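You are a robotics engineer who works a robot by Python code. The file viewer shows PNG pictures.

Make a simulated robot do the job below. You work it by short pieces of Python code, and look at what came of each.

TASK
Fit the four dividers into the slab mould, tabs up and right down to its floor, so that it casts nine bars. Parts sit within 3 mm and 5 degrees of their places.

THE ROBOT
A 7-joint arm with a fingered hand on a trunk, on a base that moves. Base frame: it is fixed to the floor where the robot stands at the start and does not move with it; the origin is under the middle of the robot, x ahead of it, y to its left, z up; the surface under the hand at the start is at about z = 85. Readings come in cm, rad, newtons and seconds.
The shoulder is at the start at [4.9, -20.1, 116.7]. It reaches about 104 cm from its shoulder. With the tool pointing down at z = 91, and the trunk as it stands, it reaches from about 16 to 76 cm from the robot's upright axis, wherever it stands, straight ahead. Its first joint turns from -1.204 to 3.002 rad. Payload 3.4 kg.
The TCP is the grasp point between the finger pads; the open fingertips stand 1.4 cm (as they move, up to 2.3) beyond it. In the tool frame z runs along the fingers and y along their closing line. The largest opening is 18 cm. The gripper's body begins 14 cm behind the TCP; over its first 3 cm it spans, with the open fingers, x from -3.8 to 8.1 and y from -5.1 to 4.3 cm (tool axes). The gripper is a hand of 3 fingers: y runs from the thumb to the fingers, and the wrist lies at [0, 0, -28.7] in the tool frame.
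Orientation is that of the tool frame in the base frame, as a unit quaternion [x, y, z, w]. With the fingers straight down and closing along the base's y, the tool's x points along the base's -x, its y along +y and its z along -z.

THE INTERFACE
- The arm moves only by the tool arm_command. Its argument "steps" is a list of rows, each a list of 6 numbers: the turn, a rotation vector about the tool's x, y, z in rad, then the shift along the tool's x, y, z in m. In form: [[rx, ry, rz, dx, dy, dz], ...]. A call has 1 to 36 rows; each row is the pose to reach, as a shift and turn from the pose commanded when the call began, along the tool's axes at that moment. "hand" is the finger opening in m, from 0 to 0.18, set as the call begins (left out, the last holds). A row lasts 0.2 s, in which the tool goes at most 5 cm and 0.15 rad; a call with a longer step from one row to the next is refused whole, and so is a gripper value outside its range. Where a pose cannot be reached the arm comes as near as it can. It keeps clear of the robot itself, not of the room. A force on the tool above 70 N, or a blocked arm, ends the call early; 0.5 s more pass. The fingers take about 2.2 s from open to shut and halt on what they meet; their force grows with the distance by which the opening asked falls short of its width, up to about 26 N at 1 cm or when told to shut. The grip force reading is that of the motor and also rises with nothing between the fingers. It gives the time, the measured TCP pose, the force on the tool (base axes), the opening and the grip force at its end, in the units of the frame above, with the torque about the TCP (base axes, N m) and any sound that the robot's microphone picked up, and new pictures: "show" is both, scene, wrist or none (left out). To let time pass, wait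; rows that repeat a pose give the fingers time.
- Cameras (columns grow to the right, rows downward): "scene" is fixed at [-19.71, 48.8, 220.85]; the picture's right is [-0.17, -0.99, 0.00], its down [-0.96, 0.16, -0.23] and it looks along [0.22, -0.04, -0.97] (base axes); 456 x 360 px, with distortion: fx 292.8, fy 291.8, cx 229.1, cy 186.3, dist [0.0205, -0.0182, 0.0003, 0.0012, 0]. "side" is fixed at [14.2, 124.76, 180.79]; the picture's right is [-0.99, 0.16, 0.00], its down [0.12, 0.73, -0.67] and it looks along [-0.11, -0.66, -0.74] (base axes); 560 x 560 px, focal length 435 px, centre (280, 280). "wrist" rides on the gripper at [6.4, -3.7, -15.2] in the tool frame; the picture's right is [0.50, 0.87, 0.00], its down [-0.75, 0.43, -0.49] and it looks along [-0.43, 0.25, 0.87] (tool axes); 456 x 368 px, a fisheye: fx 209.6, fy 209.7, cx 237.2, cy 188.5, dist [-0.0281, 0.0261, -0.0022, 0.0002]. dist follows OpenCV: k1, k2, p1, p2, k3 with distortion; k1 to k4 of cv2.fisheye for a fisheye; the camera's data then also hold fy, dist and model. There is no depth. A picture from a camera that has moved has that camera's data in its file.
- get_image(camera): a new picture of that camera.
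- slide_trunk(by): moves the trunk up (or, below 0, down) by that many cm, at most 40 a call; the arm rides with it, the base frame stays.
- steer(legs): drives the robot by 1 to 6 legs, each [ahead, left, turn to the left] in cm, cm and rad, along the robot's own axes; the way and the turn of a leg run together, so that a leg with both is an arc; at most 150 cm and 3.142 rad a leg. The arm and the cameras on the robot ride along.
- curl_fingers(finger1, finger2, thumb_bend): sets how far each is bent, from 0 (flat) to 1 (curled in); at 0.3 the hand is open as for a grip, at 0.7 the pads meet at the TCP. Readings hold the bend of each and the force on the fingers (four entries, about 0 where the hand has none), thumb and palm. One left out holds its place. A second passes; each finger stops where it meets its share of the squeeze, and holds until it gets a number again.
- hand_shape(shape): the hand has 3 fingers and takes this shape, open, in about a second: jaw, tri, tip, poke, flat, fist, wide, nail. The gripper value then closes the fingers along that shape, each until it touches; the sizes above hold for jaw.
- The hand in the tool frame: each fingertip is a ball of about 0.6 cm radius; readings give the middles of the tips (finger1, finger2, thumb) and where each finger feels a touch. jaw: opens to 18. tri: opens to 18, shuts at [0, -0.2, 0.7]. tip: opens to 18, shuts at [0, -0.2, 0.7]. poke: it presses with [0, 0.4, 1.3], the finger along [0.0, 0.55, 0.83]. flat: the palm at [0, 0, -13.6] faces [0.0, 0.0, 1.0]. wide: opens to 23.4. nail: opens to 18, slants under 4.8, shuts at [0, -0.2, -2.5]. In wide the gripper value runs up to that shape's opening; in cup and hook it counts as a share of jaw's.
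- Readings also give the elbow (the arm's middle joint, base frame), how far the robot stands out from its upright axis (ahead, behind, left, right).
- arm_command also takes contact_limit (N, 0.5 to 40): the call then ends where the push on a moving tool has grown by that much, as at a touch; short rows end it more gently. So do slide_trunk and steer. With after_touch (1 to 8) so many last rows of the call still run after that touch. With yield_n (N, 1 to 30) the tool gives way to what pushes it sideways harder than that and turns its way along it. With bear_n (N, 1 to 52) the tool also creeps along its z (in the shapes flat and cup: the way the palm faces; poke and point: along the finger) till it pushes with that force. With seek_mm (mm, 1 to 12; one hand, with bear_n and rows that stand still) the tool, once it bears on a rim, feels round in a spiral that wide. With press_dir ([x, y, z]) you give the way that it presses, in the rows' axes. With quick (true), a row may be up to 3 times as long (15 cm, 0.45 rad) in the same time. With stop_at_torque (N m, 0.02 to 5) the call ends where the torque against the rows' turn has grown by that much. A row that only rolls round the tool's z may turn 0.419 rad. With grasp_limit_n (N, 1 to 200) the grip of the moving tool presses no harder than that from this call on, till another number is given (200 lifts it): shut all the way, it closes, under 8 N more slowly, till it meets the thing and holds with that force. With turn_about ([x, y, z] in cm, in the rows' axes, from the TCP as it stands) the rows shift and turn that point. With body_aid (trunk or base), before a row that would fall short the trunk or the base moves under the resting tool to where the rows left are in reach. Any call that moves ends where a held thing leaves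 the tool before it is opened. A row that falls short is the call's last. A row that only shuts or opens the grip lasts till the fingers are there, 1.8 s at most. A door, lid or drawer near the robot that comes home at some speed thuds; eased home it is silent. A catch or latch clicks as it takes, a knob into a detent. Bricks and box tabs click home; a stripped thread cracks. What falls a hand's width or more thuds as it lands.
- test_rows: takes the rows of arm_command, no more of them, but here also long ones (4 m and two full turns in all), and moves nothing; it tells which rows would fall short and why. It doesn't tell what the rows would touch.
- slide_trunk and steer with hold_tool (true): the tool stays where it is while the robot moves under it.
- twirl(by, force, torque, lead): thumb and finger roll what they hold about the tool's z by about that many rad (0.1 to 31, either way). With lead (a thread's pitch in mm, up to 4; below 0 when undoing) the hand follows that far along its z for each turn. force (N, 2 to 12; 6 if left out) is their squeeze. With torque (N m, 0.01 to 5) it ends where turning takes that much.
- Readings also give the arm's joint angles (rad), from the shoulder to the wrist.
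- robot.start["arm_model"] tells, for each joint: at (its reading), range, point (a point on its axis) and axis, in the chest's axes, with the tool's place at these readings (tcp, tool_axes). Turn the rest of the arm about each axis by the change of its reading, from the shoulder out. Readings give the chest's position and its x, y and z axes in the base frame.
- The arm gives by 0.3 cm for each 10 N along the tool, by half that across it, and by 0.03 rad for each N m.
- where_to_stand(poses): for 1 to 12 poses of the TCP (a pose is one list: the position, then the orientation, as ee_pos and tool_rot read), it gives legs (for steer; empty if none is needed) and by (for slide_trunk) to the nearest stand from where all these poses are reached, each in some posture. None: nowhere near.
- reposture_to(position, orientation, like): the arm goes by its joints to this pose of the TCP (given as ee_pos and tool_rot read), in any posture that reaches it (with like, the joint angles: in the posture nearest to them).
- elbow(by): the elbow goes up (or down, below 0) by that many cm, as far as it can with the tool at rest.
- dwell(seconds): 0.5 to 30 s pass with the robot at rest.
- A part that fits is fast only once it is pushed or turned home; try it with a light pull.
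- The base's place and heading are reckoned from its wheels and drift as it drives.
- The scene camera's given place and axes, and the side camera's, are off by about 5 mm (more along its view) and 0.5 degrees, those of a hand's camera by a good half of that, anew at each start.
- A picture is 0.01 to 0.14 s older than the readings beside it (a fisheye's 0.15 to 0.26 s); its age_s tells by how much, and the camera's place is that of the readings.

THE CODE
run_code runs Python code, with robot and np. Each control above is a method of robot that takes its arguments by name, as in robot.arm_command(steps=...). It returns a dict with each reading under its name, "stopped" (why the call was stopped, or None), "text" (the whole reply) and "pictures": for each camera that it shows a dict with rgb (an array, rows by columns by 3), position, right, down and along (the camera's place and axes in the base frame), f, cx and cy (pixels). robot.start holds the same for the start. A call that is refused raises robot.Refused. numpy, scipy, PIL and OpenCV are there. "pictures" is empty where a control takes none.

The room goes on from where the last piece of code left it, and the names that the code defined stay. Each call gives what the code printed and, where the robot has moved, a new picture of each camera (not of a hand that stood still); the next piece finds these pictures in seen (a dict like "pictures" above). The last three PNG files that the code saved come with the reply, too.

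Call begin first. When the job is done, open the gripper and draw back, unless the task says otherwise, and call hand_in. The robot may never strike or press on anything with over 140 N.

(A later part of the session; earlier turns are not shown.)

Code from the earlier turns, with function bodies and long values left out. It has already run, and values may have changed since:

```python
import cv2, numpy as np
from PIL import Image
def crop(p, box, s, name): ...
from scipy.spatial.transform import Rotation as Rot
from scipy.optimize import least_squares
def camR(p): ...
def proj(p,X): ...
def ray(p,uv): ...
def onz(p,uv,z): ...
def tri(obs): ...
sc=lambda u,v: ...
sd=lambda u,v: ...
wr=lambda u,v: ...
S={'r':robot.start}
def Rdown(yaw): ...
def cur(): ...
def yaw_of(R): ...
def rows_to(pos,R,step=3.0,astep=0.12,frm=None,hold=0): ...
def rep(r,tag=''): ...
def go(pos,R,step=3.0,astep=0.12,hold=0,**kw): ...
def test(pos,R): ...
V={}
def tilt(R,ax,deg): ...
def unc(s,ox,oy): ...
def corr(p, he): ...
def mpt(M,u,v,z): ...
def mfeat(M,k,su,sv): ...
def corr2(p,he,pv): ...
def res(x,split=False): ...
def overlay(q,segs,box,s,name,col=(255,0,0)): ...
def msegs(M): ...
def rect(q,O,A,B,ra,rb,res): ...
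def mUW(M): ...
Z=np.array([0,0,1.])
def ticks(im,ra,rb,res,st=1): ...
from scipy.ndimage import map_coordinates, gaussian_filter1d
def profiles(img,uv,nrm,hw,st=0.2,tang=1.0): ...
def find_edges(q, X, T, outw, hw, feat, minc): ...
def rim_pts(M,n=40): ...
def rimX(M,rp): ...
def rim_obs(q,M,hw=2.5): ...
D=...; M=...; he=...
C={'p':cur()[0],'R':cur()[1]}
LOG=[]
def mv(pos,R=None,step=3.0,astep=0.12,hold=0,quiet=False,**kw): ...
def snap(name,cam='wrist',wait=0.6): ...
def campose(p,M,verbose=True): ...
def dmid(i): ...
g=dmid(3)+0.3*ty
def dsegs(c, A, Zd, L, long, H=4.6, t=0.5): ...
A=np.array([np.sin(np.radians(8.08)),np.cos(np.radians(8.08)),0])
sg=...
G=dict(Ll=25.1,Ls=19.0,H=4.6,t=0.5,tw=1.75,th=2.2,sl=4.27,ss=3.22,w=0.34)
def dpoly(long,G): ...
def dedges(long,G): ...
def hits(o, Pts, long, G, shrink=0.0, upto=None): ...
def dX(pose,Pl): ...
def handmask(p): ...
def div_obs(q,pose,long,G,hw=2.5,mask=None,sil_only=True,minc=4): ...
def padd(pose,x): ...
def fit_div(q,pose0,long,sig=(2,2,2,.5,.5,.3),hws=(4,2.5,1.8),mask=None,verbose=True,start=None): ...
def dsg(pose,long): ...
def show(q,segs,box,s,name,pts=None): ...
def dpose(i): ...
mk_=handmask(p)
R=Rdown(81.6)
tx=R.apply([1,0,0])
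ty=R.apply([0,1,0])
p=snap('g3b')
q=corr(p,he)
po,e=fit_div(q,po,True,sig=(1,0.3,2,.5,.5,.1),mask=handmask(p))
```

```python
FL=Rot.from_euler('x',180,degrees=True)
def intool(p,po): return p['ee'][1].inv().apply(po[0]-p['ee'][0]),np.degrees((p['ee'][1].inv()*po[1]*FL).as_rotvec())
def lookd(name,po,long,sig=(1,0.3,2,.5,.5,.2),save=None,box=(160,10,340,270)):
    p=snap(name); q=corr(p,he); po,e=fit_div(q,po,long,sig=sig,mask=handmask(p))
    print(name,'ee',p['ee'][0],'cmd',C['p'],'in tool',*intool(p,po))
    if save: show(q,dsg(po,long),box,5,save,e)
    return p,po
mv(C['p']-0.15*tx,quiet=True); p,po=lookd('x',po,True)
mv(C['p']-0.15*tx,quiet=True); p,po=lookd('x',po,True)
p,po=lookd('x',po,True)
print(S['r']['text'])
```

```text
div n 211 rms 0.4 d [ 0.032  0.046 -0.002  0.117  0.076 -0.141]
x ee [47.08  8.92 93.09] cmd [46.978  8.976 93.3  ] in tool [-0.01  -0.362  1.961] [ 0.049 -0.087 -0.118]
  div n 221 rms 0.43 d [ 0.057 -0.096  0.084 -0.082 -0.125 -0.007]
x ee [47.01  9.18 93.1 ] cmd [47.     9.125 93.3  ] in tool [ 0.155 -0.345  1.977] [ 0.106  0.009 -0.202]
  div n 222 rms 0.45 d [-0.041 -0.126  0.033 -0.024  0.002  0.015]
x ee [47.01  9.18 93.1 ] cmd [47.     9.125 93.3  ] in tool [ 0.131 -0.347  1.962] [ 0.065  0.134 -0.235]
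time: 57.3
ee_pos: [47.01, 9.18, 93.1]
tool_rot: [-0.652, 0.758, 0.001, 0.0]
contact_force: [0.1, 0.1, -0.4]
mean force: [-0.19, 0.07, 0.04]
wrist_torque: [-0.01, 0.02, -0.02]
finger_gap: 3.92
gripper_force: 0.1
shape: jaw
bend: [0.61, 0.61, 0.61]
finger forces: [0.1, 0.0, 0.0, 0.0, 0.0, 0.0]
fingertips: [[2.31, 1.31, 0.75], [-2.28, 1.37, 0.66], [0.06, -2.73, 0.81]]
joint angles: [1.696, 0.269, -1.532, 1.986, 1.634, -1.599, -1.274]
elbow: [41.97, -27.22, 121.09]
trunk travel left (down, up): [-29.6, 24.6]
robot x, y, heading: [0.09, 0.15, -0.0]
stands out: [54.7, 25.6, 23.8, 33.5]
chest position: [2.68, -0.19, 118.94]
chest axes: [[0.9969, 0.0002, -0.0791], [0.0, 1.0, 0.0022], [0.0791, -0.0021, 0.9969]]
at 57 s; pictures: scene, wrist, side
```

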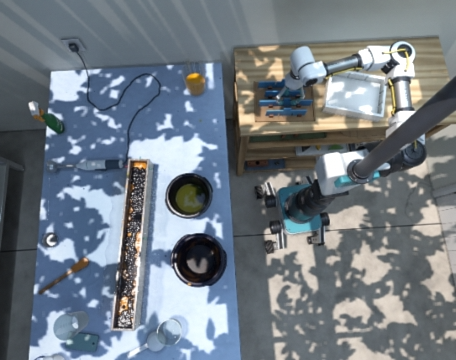

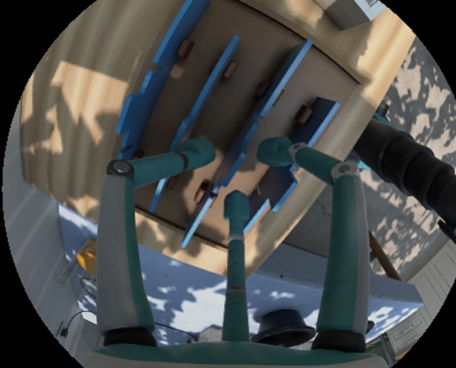

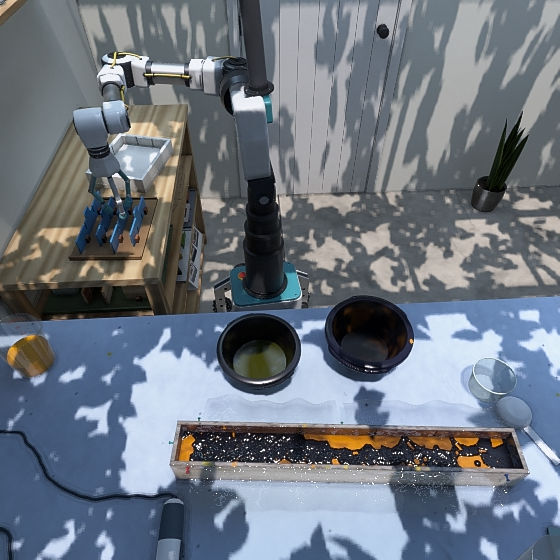

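```python
for n,p_ in V.items():
    Ri=p_['ee'][1].inv(); print(n,Ri.apply(p_['position']-p_['ee'][0]),np.degrees((Ri*Rot.from_matrix(camR(p_).T)).as_rotvec()))
mv(C['p']+0.08*tx-0.05*ty+[0,0,-0.1],quiet=True)
r=mv(C['p'],hold=6,hand=0.0,grasp_limit_n=14)
print(r['text'])
p,po=lookd('h3',po,True,sig=(2,1,2,.5,.5,.2),save='a.png')
```

```text
m1 [  6.336  -3.719 -15.15 ] [-26.797 -15.514  58.635]
m2 [  6.384  -3.72  -15.167] [-26.486 -15.427  58.687]
m3 [  6.479  -3.608 -15.274] [-26.652 -15.366  58.65 ]
m4 [  6.333  -3.724 -15.283] [-26.653 -15.521  58.484]
r1 [  6.377  -3.685 -15.27 ] [-26.782 -15.281  58.486]
r2 [  6.382  -3.588 -15.114] [-26.953 -15.352  58.629]
r3 [  6.255  -3.665 -15.33 ] [-26.823 -15.493  58.553]
t0 [  6.181  -3.761 -15.294] [-26.789 -15.34   58.522]
t1 [  6.237  -3.783 -15.254] [-26.787 -15.461  58.579]
t2 [  6.23   -3.801 -15.243] [-26.779 -15.425  58.683]
t3 [  6.234  -3.744 -15.387] [-26.674 -15.38   58.437]
t4 [  6.059  -3.697 -15.497] [-26.633 -15.328  58.497]
t5 [  6.401  -3.755 -15.267] [-26.666 -15.324  58.528]
g3a [  6.537  -3.706 -15.325] [-26.636 -15.566  58.623]
g3b [  6.252  -3.646 -15.424] [-26.77  -15.377  58.602]
x [  6.375  -3.705 -15.284] [-26.657 -15.343  58.495]
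 t 60.3 pos [47.07  9.03 93.04] rot [ 0.12  0.   81.4 ] F [0.0, 0.5, -0.6] T [-0.01, -0.01, 0.03] gap 0.38 gf 14.5 stop None 
time: 60.3
ee_pos: [47.07, 9.03, 93.04]
tool_rot: [-0.652, 0.758, 0.001, 0.0]
contact_force: [0.0, 0.5, -0.6]
mean force: [-0.24, -0.01, -0.12]
wrist_torque: [-0.01, -0.01, 0.03]
finger_gap: 0.38
gripper_force: 14.5
shape: jaw
bend: [0.7, 0.7, 0.69]
finger forces: [12.5, 13.6, 0.1, 0.0, 15.1, 0.1]
fingertips: [[0.46, 0.54, 0.58], [-0.44, 0.49, 0.74], [-0.04, -0.86, 0.71]]
touch: [[0.29, 0.17, 0.58], [-0.19, 0.22, 0.71], [0.06, -0.42, 0.76]]
joint angles: [1.695, 0.271, -1.534, 1.988, 1.63, -1.599, -1.274]
elbow: [41.98, -27.1, 120.94]
joints allow a turn about the tool's z of: [4.887, -1.571]
trunk travel left (down, up): [-29.6, 24.6]
robot x, y, heading: [0.09, 0.15, -0.0]
stands out: [53.7, 25.6, 23.8, 33.6]
chest position: [2.69, -0.19, 118.94]
chest axes: [[0.9969, 0.0002, -0.0792], [0.0, 1.0, 0.0021], [0.0792, -0.0021, 0.9969]]
  div n 184 rms 0.48 d [ 0.065 -0.516  0.011  0.088  0.088  0.12 ]
h3 ee [47.07  9.03 93.05] cmd [47.038  9.038 93.2  ] in tool [ 0.079 -0.353  1.792] [ 0.131  0.65  -0.246]
at 61 s; pictures: scene, wrist, side, a.png
```

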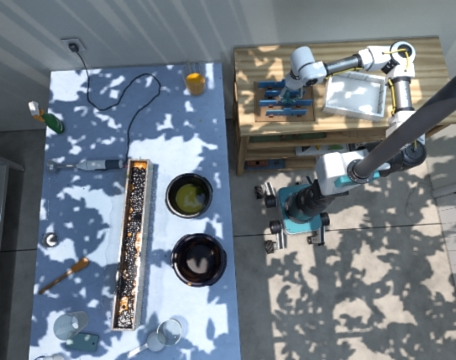

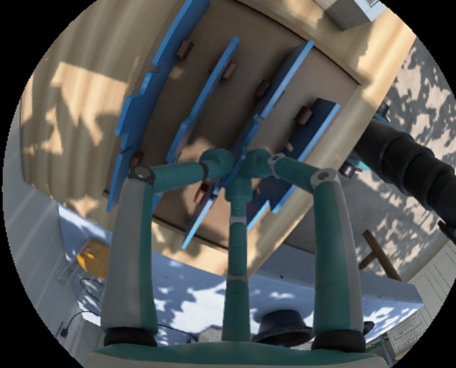

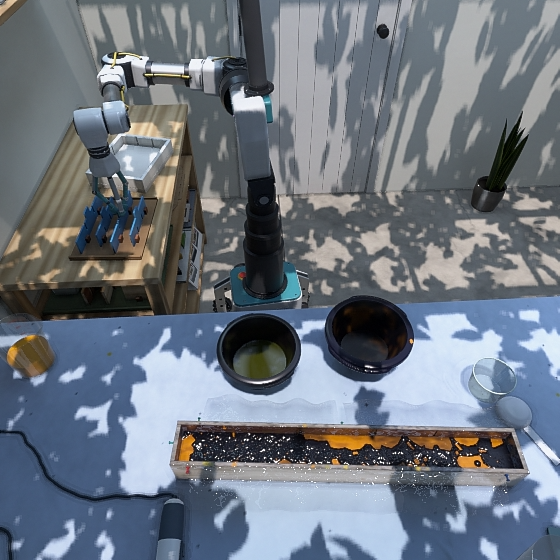

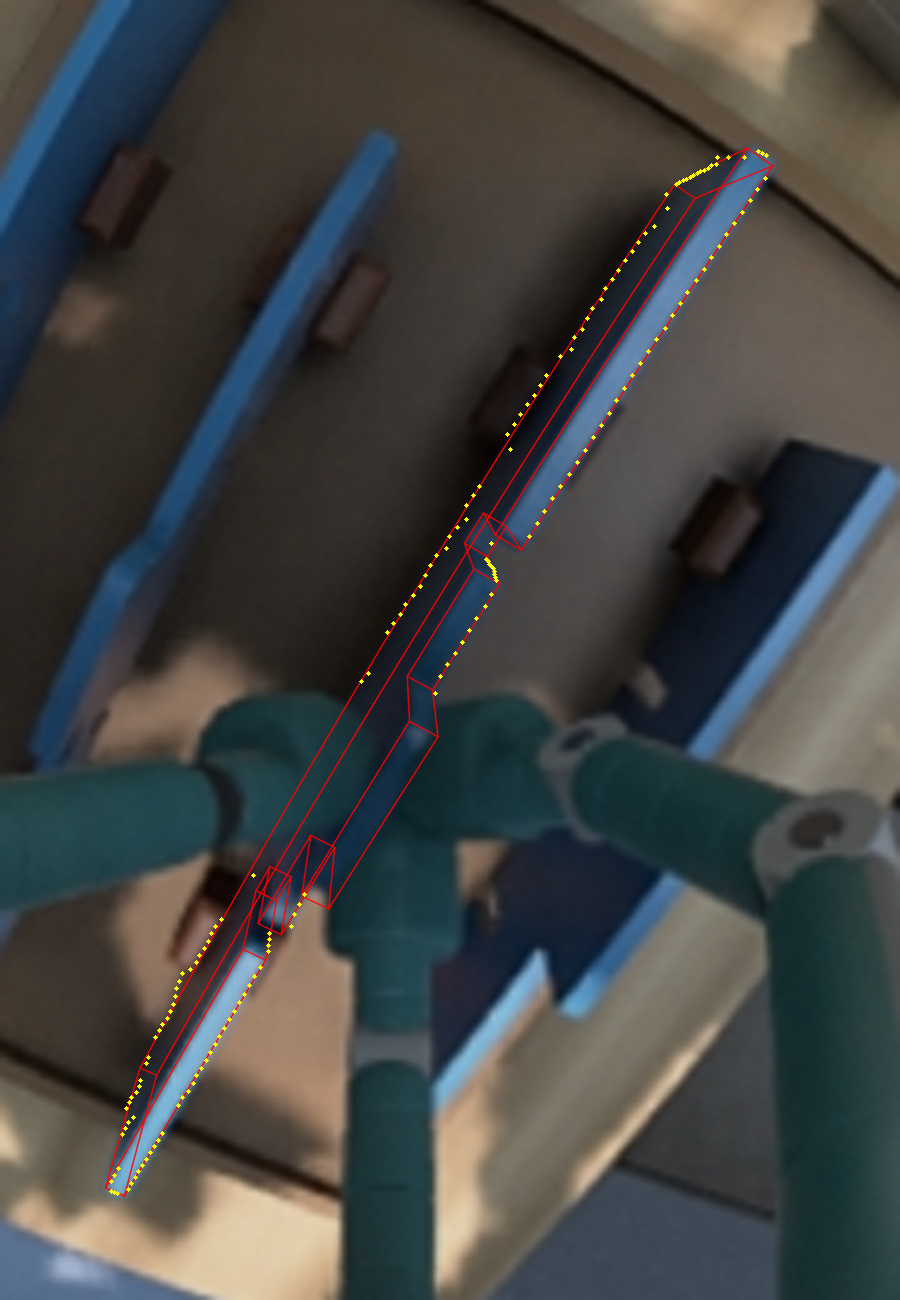

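```python
Ms=[(p_['ee'][1].inv().apply(p_['position']-p_['ee'][0]),(p_['ee'][1].inv()*Rot.from_matrix(camR(p_).T)).as_quat()) for p_ in V.values()]
MP=np.mean([m[0] for m in Ms],0); MR=Rot.from_quat([m[1] for m in Ms]).mean()
def fixcam(p):
    p=dict(p); p['meas']=p['ee']; p['ee']=p['cmd']; c,R=p['cmd']
    p['position']=c+R.apply(MP); p['right'],p['down'],p['along']=(R*MR).as_matrix().T
    return p
for k in range(6): campose(fixcam(V['t%d'%k]),M)
_snap=snap
def snap(name,wait=0.6):
    p=fixcam(_snap(name,'wrist',wait)); V[name]=p; return p
mv(C['p']+[0,0,2.5],step=0.4,contact_limit=8)
mv(C['p']+[0,0,7],step=1.0)
print(S['r']['finger forces'],S['r']['fingertips'],S['r'].get('touch'))
def held_pose(it): # pose in base from in-tool pose
    return (C['p']+C['R'].apply(it[0]),C['R']*Rot.from_rotvec(np.radians(it[1]))*FL)
IT=(np.array([0.08,-0.3,1.85]),np.zeros(3))
p,po=lookd('h3b',held_pose(IT),True,sig=(3,3,3,.5,.5,.2),save='a.png')
```

```text
n 109 rms 0.25 cam-meas [-0.178 -0.271 -0.347  0.019 -0.418 -0.131] meas-cmd [0. 0. 0.] [0. 0. 0.]
  n 106 rms 0.24 cam-meas [-0.154 -0.327 -0.345  0.007 -0.331 -0.083] meas-cmd [0. 0. 0.] [0. 0. 0.]
  n 105 rms 0.27 cam-meas [-0.171 -0.336 -0.345  0.015 -0.291 -0.142] meas-cmd [0. 0. 0.] [0. 0. 0.]
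  n 101 rms 0.34 cam-meas [ 0.041 -0.167 -0.243  0.047 -0.29  -0.097] meas-cmd [0. 0. 0.] [0. 0. 0.]
  n 108 rms 0.26 cam-meas [-0.328 -0.34  -0.333 -0.164 -0.139  0.103] meas-cmd [0. 0. 0.] [0. 0. 0.]
  n 104 rms 0.2 cam-meas [-0.292 -0.267 -0.361  0.016 -0.174  0.019] meas-cmd [0. 0. 0.] [0. 0. 0.]
 t 62.7 pos [47.05  9.06 95.52] rot [ 0.12  0.   81.4 ] F [0.3, -0.2, 0.1] T [-0.02, -0.03, -0.02] gap 0.38 gf 14.0 stop None 
 t 64.5 pos [ 47.02   9.11 100.42] rot [ 0.12  0.   81.4 ] F [0.9, 0.2, -0.3] T [-0.02, 0.03, 0.0] gap 0.0 gf 8.4 stop stopped in row 7: the held thing left the tool; the commanded pose is now the measured one 
STOPPED: stopped in row 7: the held thing left the tool; the commanded pose is now the measured one
[0.0, 0.0, 0.0, 0.0, 0.1, 0.0] [[0.6, 0.22, 0.82], [-0.52, 0.37, 0.8], [-0.05, -0.6, 0.76]] None
  div n 58 rms 0.6 d [ 3.658  5.517  0.319  0.198 -0.089  0.484]
h3b ee [ 47.02   9.11 100.42] cmd [ 47.02   9.11 100.42] in tool [ 0.278 -0.211  1.366] [ 3.657 -5.516 -0.319]
at 65 s; pictures: scene, wrist, side, a.png
```

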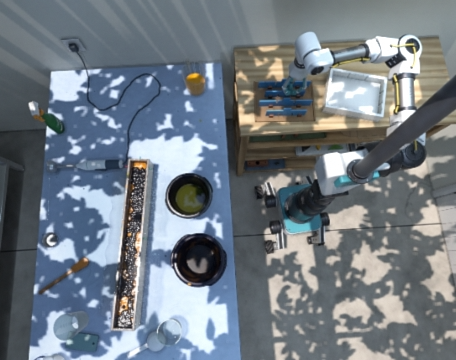

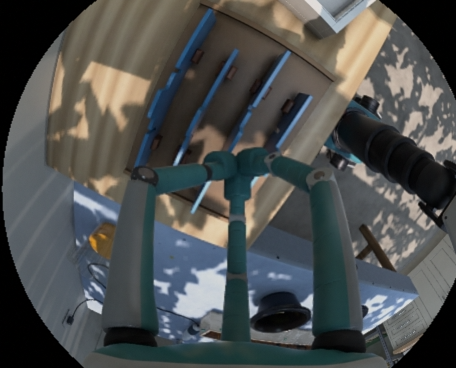

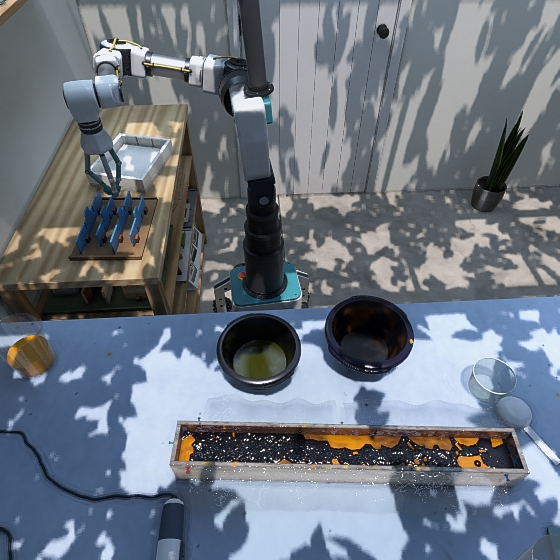

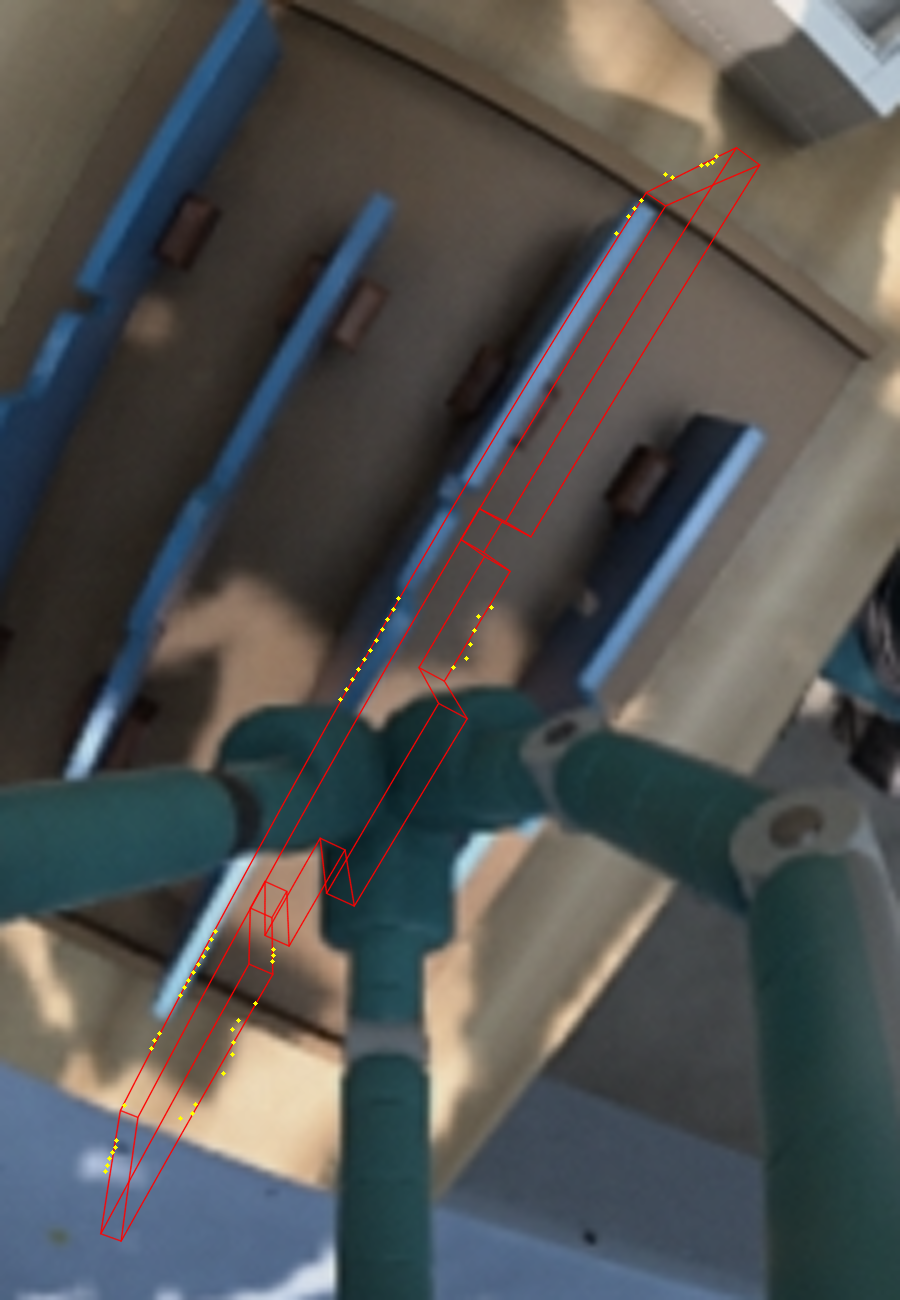

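```python
def rep(r,tag=''):
    S['r']=r; LOG.append(r['text']); R=Rot.from_quat(r['tool_rot'])
    extra=[l for l in r['text'].split('\n') if 'sound' in l.lower() or 'heard' in l.lower() or 'microph' in l.lower()]
    print(tag,'t',r['time'],'pos',np.array(r['ee_pos']),'F',r.get('mean force',r['contact_force']),'T',r['wrist_torque'],'gap',r['finger_gap'],'gf',r['gripper_force'],'ff',r['finger forces'],'stop',r['stopped'],extra)
    return r
mv(C['p'],hold=3,hand=0.04)
mv(C['p']+[0,0,-4],step=1.5)
p,po=lookd('g3c',dpose(3),True,sig=(3,1,2,.5,.5,.3),save='a.png')
crop(robot.get_image(camera='side')['pictures']['side'],(55,150,175,270),8,'b.png')
```

```text
t 66.7 pos [ 46.98   9.13 100.43] F [0.04, -0.06, 0.08] T [-0.02, -0.02, 0.01] gap 4.01 gf 0.1 ff [0.0, 0.0, 0.1, 0.1, 0.0, 0.1] stop None []
 t 67.8 pos [47.07  9.09 96.49] F [1.2, -0.2, 0.5] T [0.0, 0.02, -0.03] gap 4.01 gf 0.0 ff [0.0, 0.1, 0.1, 0.0, 0.0, 0.0] stop None []
  div n 203 rms 0.45 d [-0.092  0.108 -0.397 -0.071  0.101 -0.21 ]
g3c ee [47.02  9.11 96.42] cmd [47.02  9.11 96.42] in tool [-0.08  -0.437  5.279] [-0.006 -0.033 -0.122]
at 68 s; pictures: scene, wrist, side, a.png, b.png
```

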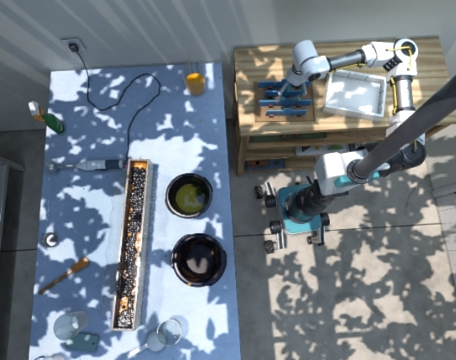

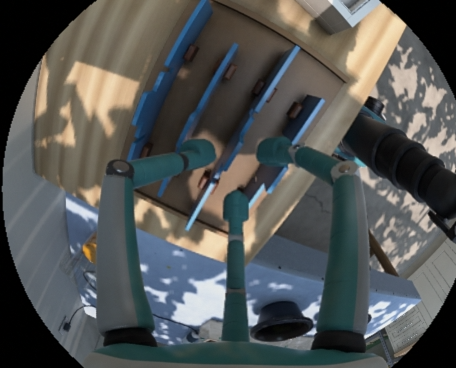

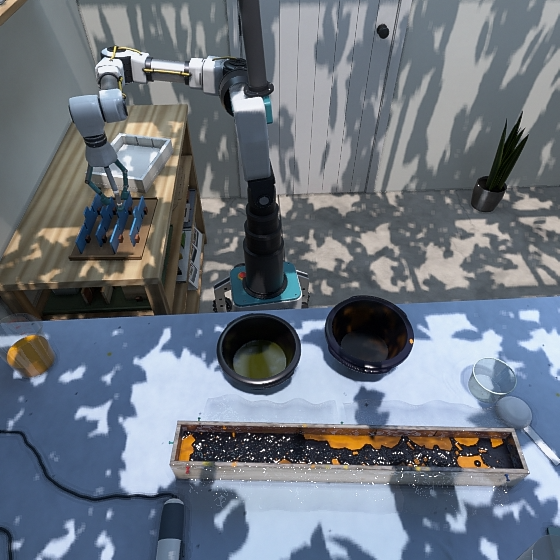

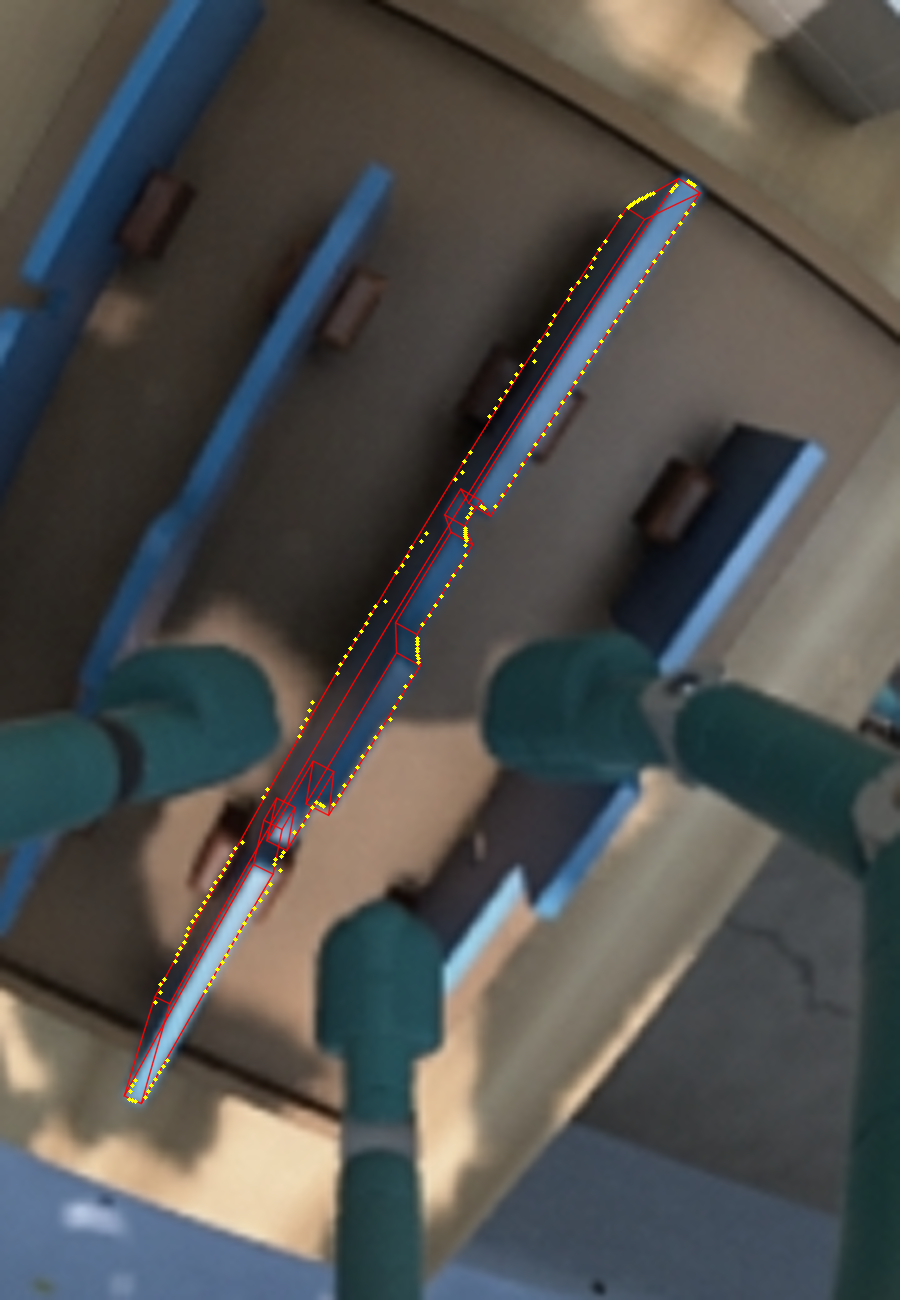

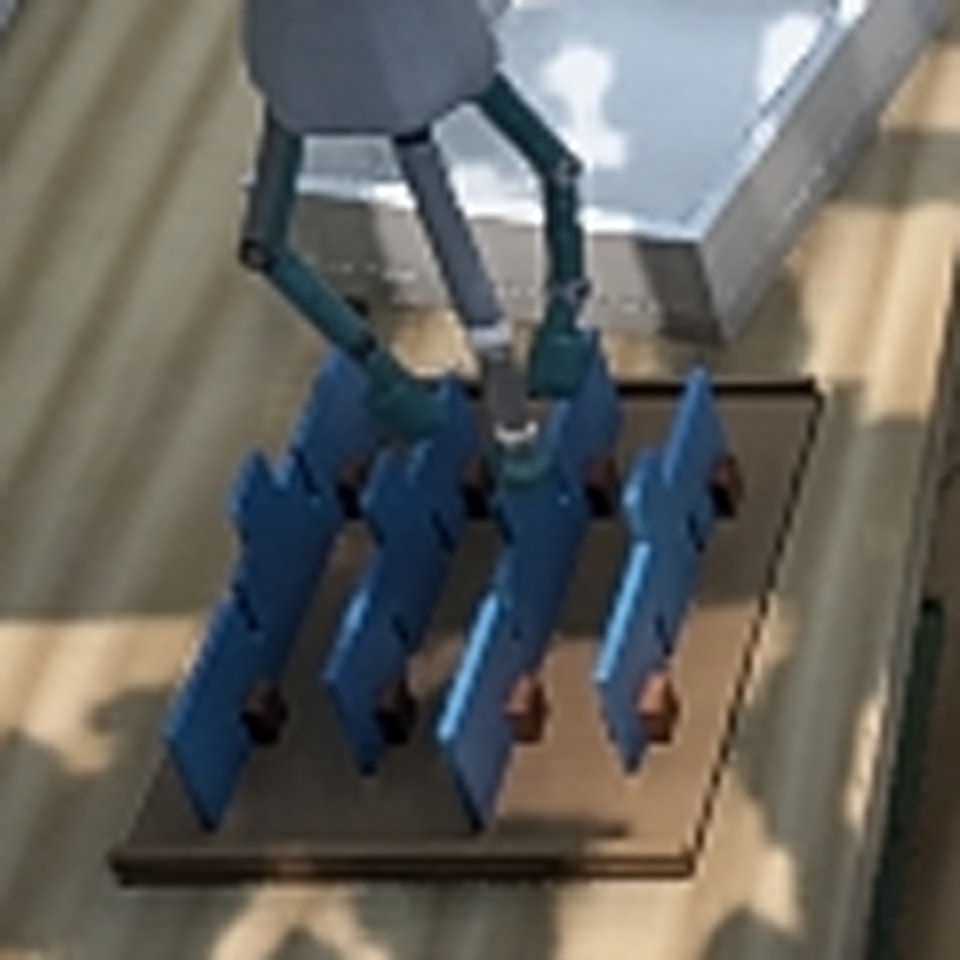

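```python
mv(C['p']+[0,0,5],step=1.5,quiet=True)
ims=[]
for sh in ('tip','nail','tri'):
    r=robot.hand_shape(shape=sh); S['r']=r
    for g_ in (0.03,0.012,0.0):
        r=mv(C['p'],hold=1,hand=g_,quiet=True); print(sh,g_,r['finger_gap'],r['bend'],r['fingertips'],r['gripper_force'])
        if g_==0.012:
            p=snap('s'); sd_=robot.get_image(camera='side')['pictures']['side']
            ims.append(np.vstack([cv2.resize(p['rgb'][110:260,160:310],None,fx=3,fy=3,interpolation=cv2.INTER_CUBIC),cv2.resize(sd_['rgb'][135:210,70:145],None,fx=6,fy=6,interpolation=cv2.INTER_CUBIC)]))
Image.fromarray(np.hstack(ims)).save('a.png')
```

```text
tip 0.03 2.89 [0.63, 0.63, 0.64] [[1.78, 1.1, 0.65], [-1.93, 1.07, 0.67], [-0.08, -2.1, 0.79]] 0.1
tip 0.012 0.89 [0.7, 0.69, 0.68] [[0.7, 0.4, 0.62], [-0.77, 0.29, 0.63], [-0.05, -0.94, 0.73]] 0.1
tip 0.0 0.0 [0.7, 0.7, 0.7] [[0.36, 0.3, 0.65], [-0.36, 0.3, 0.64], [-0.04, -0.41, 0.71]] 14.0
nail 0.03 2.89 [0.69, 0.69, 0.48] [[1.89, 1.11, -2.41], [-1.81, 0.95, -2.46], [-0.02, -2.1, -2.37]] 0.0
nail 0.012 1.08 [0.73, 0.73, 0.48] [[0.95, 0.6, -2.53], [-0.87, 0.49, -2.5], [-0.04, -1.18, -2.6]] 0.0
nail 0.0 0.0 [0.75, 0.75, 0.5] [[0.46, 0.26, -2.54], [-0.35, 0.35, -2.48], [0.05, -0.41, -2.53]] 13.7
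tri 0.03 2.89 [0.64, 0.64, 0.63] [[1.71, 1.05, 0.74], [-1.76, 0.98, 0.68], [0.03, -2.15, 0.63]] 0.0
tri 0.012 1.12 [0.68, 0.68, 0.68] [[1.04, 0.6, 0.71], [-0.93, 0.59, 0.7], [0.03, -1.21, 0.82]] 0.0
tri 0.0 0.0 [0.7, 0.7, 0.7] [[0.39, 0.42, 0.7], [-0.42, 0.44, 0.65], [-0.03, -0.37, 0.63]] 14.1
at 90 s; pictures: scene, wrist, side, a.png
```

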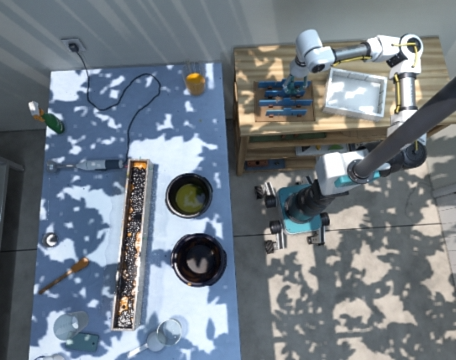

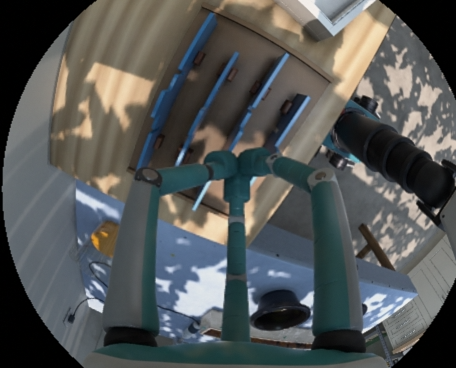

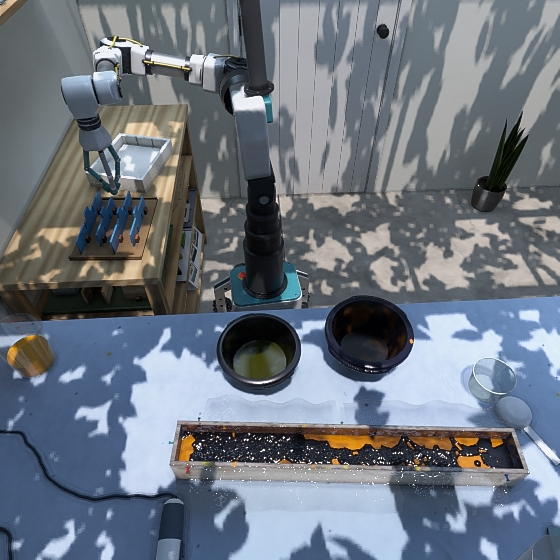

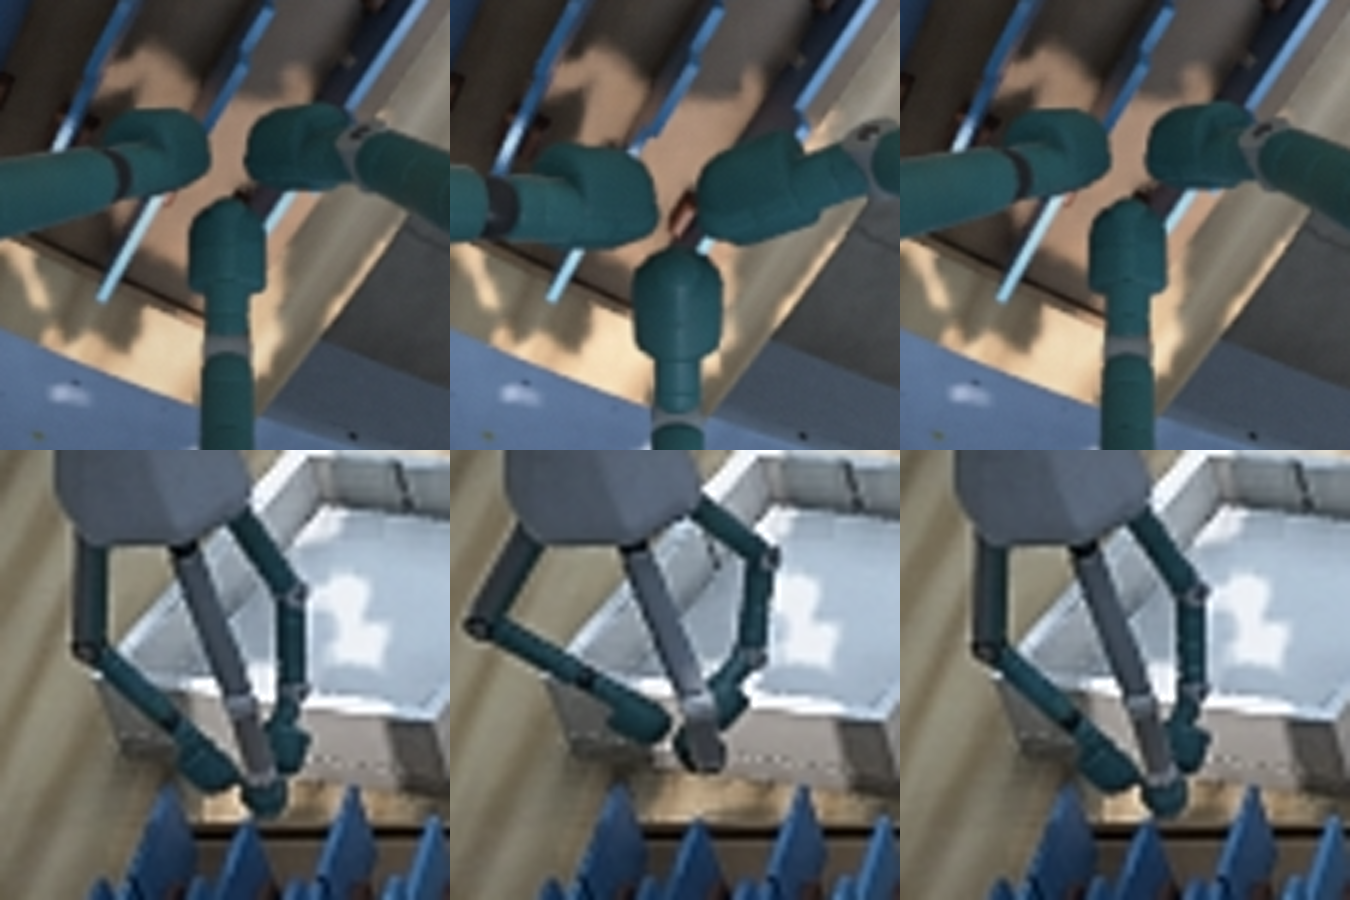

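```python
r=robot.hand_shape(shape='jaw'); S['r']=r
mv(C['p'],hold=1,hand=0.04,quiet=True)
R=C['R']; tx=R.apply([1,0,0]); ty=R.apply([0,1,0])
tgt=np.array([47.02,9.11,96.42])-0.08*tx-0.2*ty
mv(tgt,step=1.5,quiet=True)
mv(tgt+[0,0,-3.65],step=0.6,contact_limit=5)
p,po=lookd('g3d',po,True)
r=mv(C['p'],hold=2,hand=0.0,grasp_limit_n=14); print(r['fingertips'],r.get('touch'))
p,po=lookd('g3e',po,True,sig=(2,1,2,.5,.5,.3)); IT=intool(p,po)
r=mv(C['p']+[0,0,0.7],step=0.35,hold=2); print(r['fingertips'],r.get('touch'))
for k in range(3):
    p,po=lookd('g3f',held_pose(IT),True,sig=(2,2,2,.5,.5,.5),save='a.png'); IT=intool(p,po); rep(S['r']); print(S['r']['fingertips'],S['r'].get('touch'))
```

```text
t 97.3 pos [47.26  9.16 92.83] F [-1.0, -0.2, -1.1] T [0.02, 0.03, -0.02] gap 3.87 gf 0.0 ff [0.0, 0.0, 0.0, 0.0, 0.1, 0.1] stop None []
  div n 224 rms 0.51 d [-0.056 -0.091  0.058 -0.001 -0.078 -0.031]
g3d ee [47.23   9.159 92.77 ] cmd [47.23   9.159 92.77 ] in tool [-0.005 -0.153  1.66 ] [-0.062  0.058 -0.18 ]
 t 99.8 pos [47.23  9.15 92.8 ] F [-0.05, -0.09, 0.26] T [0.01, 0.02, -0.04] gap 0.38 gf 14.1 ff [14.1, 14.0, 0.0, 0.0, 15.4, 0.0] stop None []
[[0.45, 0.41, 0.7], [-0.37, 0.45, 0.65], [0.01, -0.85, 0.66]] [[0.24, 0.16, 0.74], [-0.18, 0.2, 0.69], [-0.02, -0.51, 0.75]]
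  div n 168 rms 0.45 d [-1.552  0.003 -0.139 -0.003  0.092  0.046]
g3e ee [47.23   9.159 92.77 ] cmd [47.23   9.159 92.77 ] in tool [-0.008 -0.245  1.614] [-1.613  0.057 -0.04 ]
 t 101.6 pos [47.25  9.06 93.44] F [0.42, 0.31, -0.77] T [-0.01, -0.01, 0.02] gap 0.39 gf 13.9 ff [14.1, 13.7, 0.0, 0.0, 16.4, 0.0] stop None []
[[0.45, 0.41, 0.7], [-0.37, 0.45, 0.65], [-0.02, -0.82, 0.77]] [[0.19, 0.12, 0.67], [-0.31, 0.09, 0.7], [-0.02, -0.5, 0.65]]
  div n 170 rms 0.51 d [ 0.282  0.285  0.055 -0.041  0.067 -0.037]
g3f ee [47.23   9.159 93.47 ] cmd [47.23   9.159 93.47 ] in tool [-0.049 -0.311  1.653] [-1.332 -0.228 -0.092]
 t 102.2 pos [47.26  9.07 93.45] F [0.15, -0.01, -0.61] T [-0.01, 0.04, 0.06] gap 0.39 gf 14.4 ff [14.4, 14.1, 0.0, 0.0, 17.1, 0.0] stop None []
[[0.41, 0.33, 0.7], [-0.45, 0.23, 0.67], [-0.02, -0.82, 0.77]] [[0.11, 0.09, 0.68], [-0.26, 0.1, 0.69], [0.03, -0.61, 0.72]]
  div n 175 rms 0.48 d [-0.137 -0.053  0.019  0.031  0.031  0.065]
g3f ee [47.23   9.159 93.47 ] cmd [47.23   9.159 93.47 ] in tool [-0.018 -0.344  1.588] [-1.468 -0.176 -0.112]
 t 102.8 pos [47.25  9.07 93.44] F [-0.33, 0.04, -0.57] T [-0.02, 0.0, -0.02] gap 0.39 gf 14.2 ff [14.4, 13.9, 0.0, 0.0, 17.2, 0.1] stop None []
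[[0.41, 0.33, 0.7], [-0.45, 0.23, 0.67], [-0.02, -0.82, 0.77]] [[0.3, 0.11, 0.72], [-0.33, 0.13, 0.72], [0.0, -0.59, 0.66]]
  div n 179 rms 0.48 d [-0.27  -0.043  0.024  0.011  0.01   0.006]
g3f ee [47.23   9.159 93.47 ] cmd [47.23   9.159 93.47 ] in tool [-0.007 -0.354  1.582] [-1.738 -0.133 -0.136]
 t 103.4 pos [47.25  9.07 93.44] F [-0.24, 0.18, -0.6] T [-0.02, 0.01, -0.01] gap 0.39 gf 14.3 ff [14.0, 14.0, 0.0, 0.0, 17.5, 0.0] stop None []
[[0.41, 0.33, 0.7], [-0.45, 0.23, 0.67], [-0.02, -0.82, 0.77]] [[0.37, 0.0, 0.7], [-0.41, -0.05, 0.7], [-0.02, -0.64, 0.69]]
at 103 s; pictures: scene, wrist, side, a.png
```

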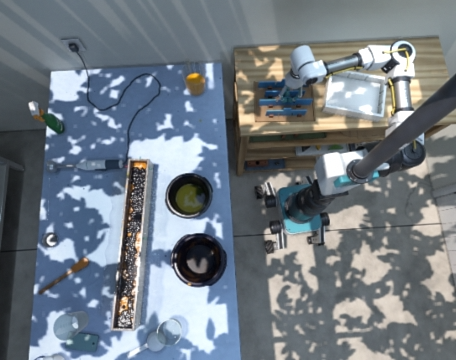

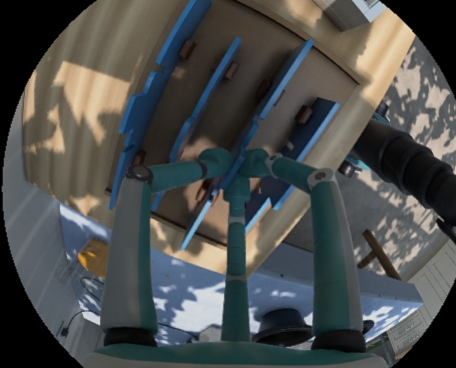

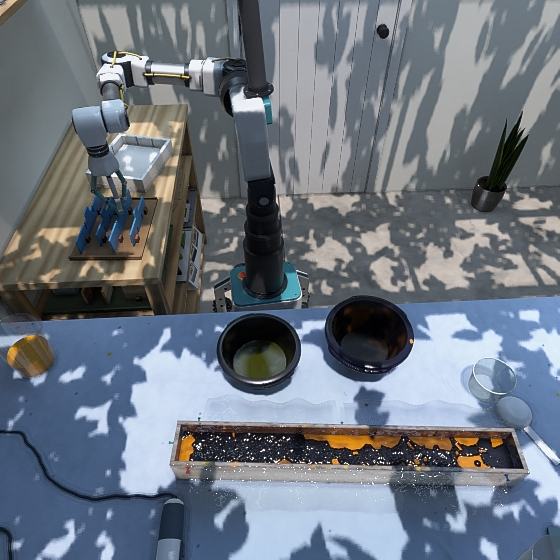

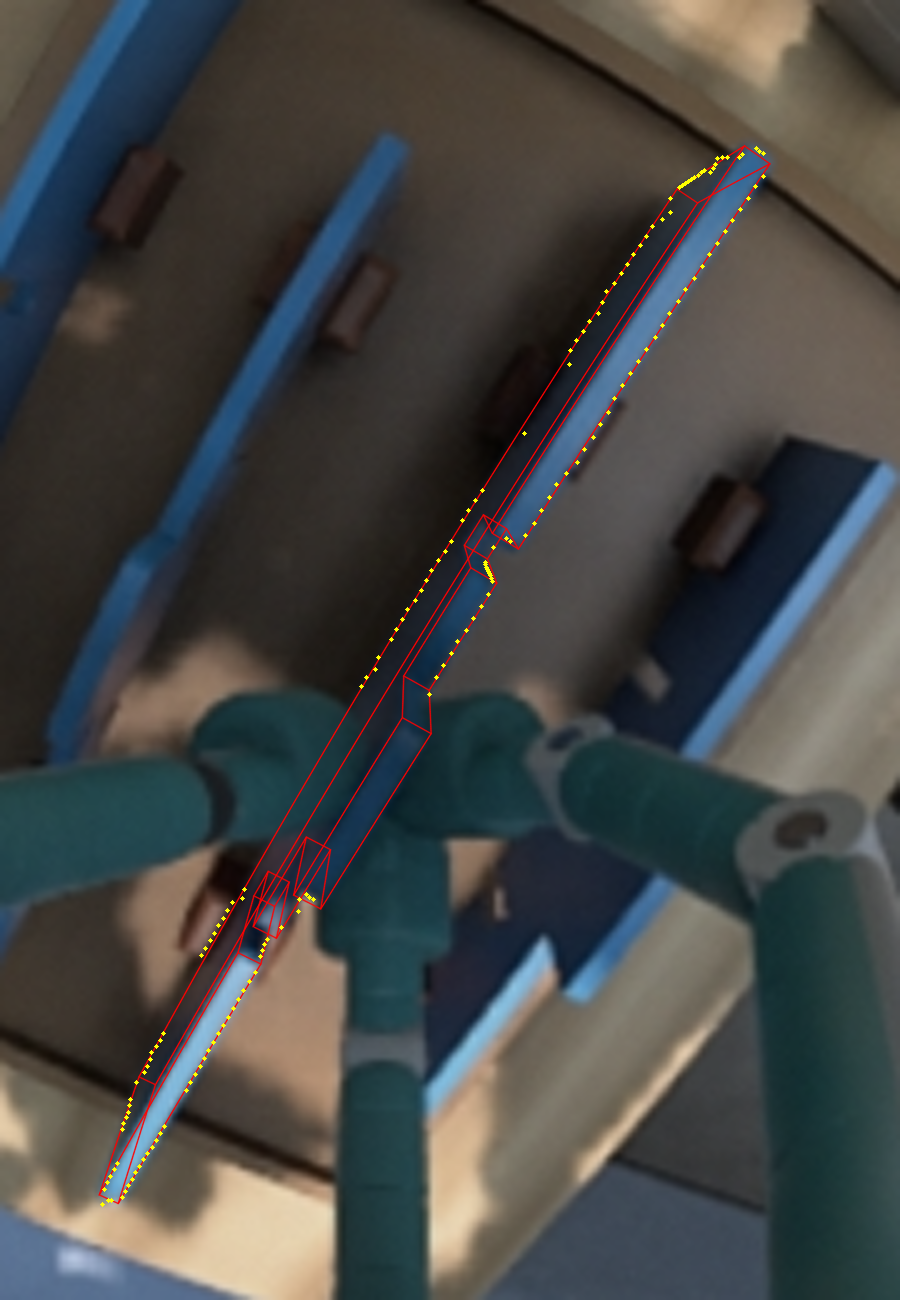

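```python
def st(): r=S['r']; print('   t',r['time'],'F',r.get('mean force'),'gap',r['finger_gap'],'ff',r['finger forces'],'tips',r['fingertips'],'touch',r.get('touch'))
for k in range(4):
    S['r']=robot.dwell(seconds=2)
    p,po=lookd('g3f',held_pose(IT),True,sig=(2,2,2,.5,.5,.5),save='a.png'); IT=intool(p,po); st()
```

```text
div n 165 rms 0.5 d [-0.233  0.232 -0.028 -0.05   0.026 -0.122]
g3f ee [47.23   9.159 93.47 ] cmd [47.23   9.159 93.47 ] in tool [-0.057 -0.376  1.705] [-1.972 -0.364 -0.106]
   t 106.0 F [-0.18, -0.55, -0.42] gap 0.4 ff [14.0, 14.0, 0.0, 0.0, 18.0, 0.0] tips [[0.45, 0.23, 0.69], [-0.38, 0.14, 0.62], [0.0, -0.97, 0.72]] touch [[0.29, -0.04, 0.85], [-0.3, -0.02, 0.74], [0.06, -0.61, 0.73]]
  div n 168 rms 0.5 d [-0.094  0.494 -0.088  0.011  0.019 -0.018]
g3f ee [47.23   9.159 93.47 ] cmd [47.23   9.159 93.47 ] in tool [-0.046 -0.394  1.724] [-2.066 -0.857 -0.01 ]
   t 108.6 F [-0.64, -0.24, -0.28] gap 0.4 ff [14.3, 13.6, 0.1, 0.1, 18.5, 0.1] tips [[0.45, 0.23, 0.69], [-0.38, 0.14, 0.62], [0.0, -0.97, 0.72]] touch [[0.3, -0.08, 0.85], [-0.25, -0.02, 0.79], [-0.03, -0.73, 0.7]]
  div n 174 rms 0.5 d [-0.112  0.086  0.017  0.007 -0.003 -0.027]
g3f ee [47.23   9.159 93.47 ] cmd [47.23   9.159 93.47 ] in tool [-0.04  -0.391  1.751] [-2.178 -0.943 -0.026]
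   t 111.2 F [-0.34, -0.13, -0.39] gap 0.4 ff [14.3, 13.5, 0.0, 0.0, 18.6, 0.1] tips [[0.45, 0.23, 0.69], [-0.38, 0.14, 0.62], [0.0, -0.97, 0.72]] touch [[0.22, -0.09, 0.79], [-0.29, -0.03, 0.8], [0.0, -0.71, 0.73]]
  div n 165 rms 0.5 d [-0.045 -0.127 -0.015 -0.008  0.017  0.027]
g3f ee [47.23   9.159 93.47 ] cmd [47.23   9.159 93.47 ] in tool [-0.047 -0.409  1.724] [-2.223 -0.816 -0.013]
   t 113.8 F [-1.06, 0.14, -0.85] gap 0.47 ff [13.6, 14.1, 0.0, 0.1, 18.6, 0.0] tips [[0.45, 0.23, 0.69], [-0.38, 0.14, 0.62], [0.0, -0.97, 0.72]] touch [[0.4, -0.15, 0.87], [-0.34, -0.1, 0.8], [-0.01, -0.72, 0.7]]
at 114 s; pictures: scene, wrist, side, a.png
```

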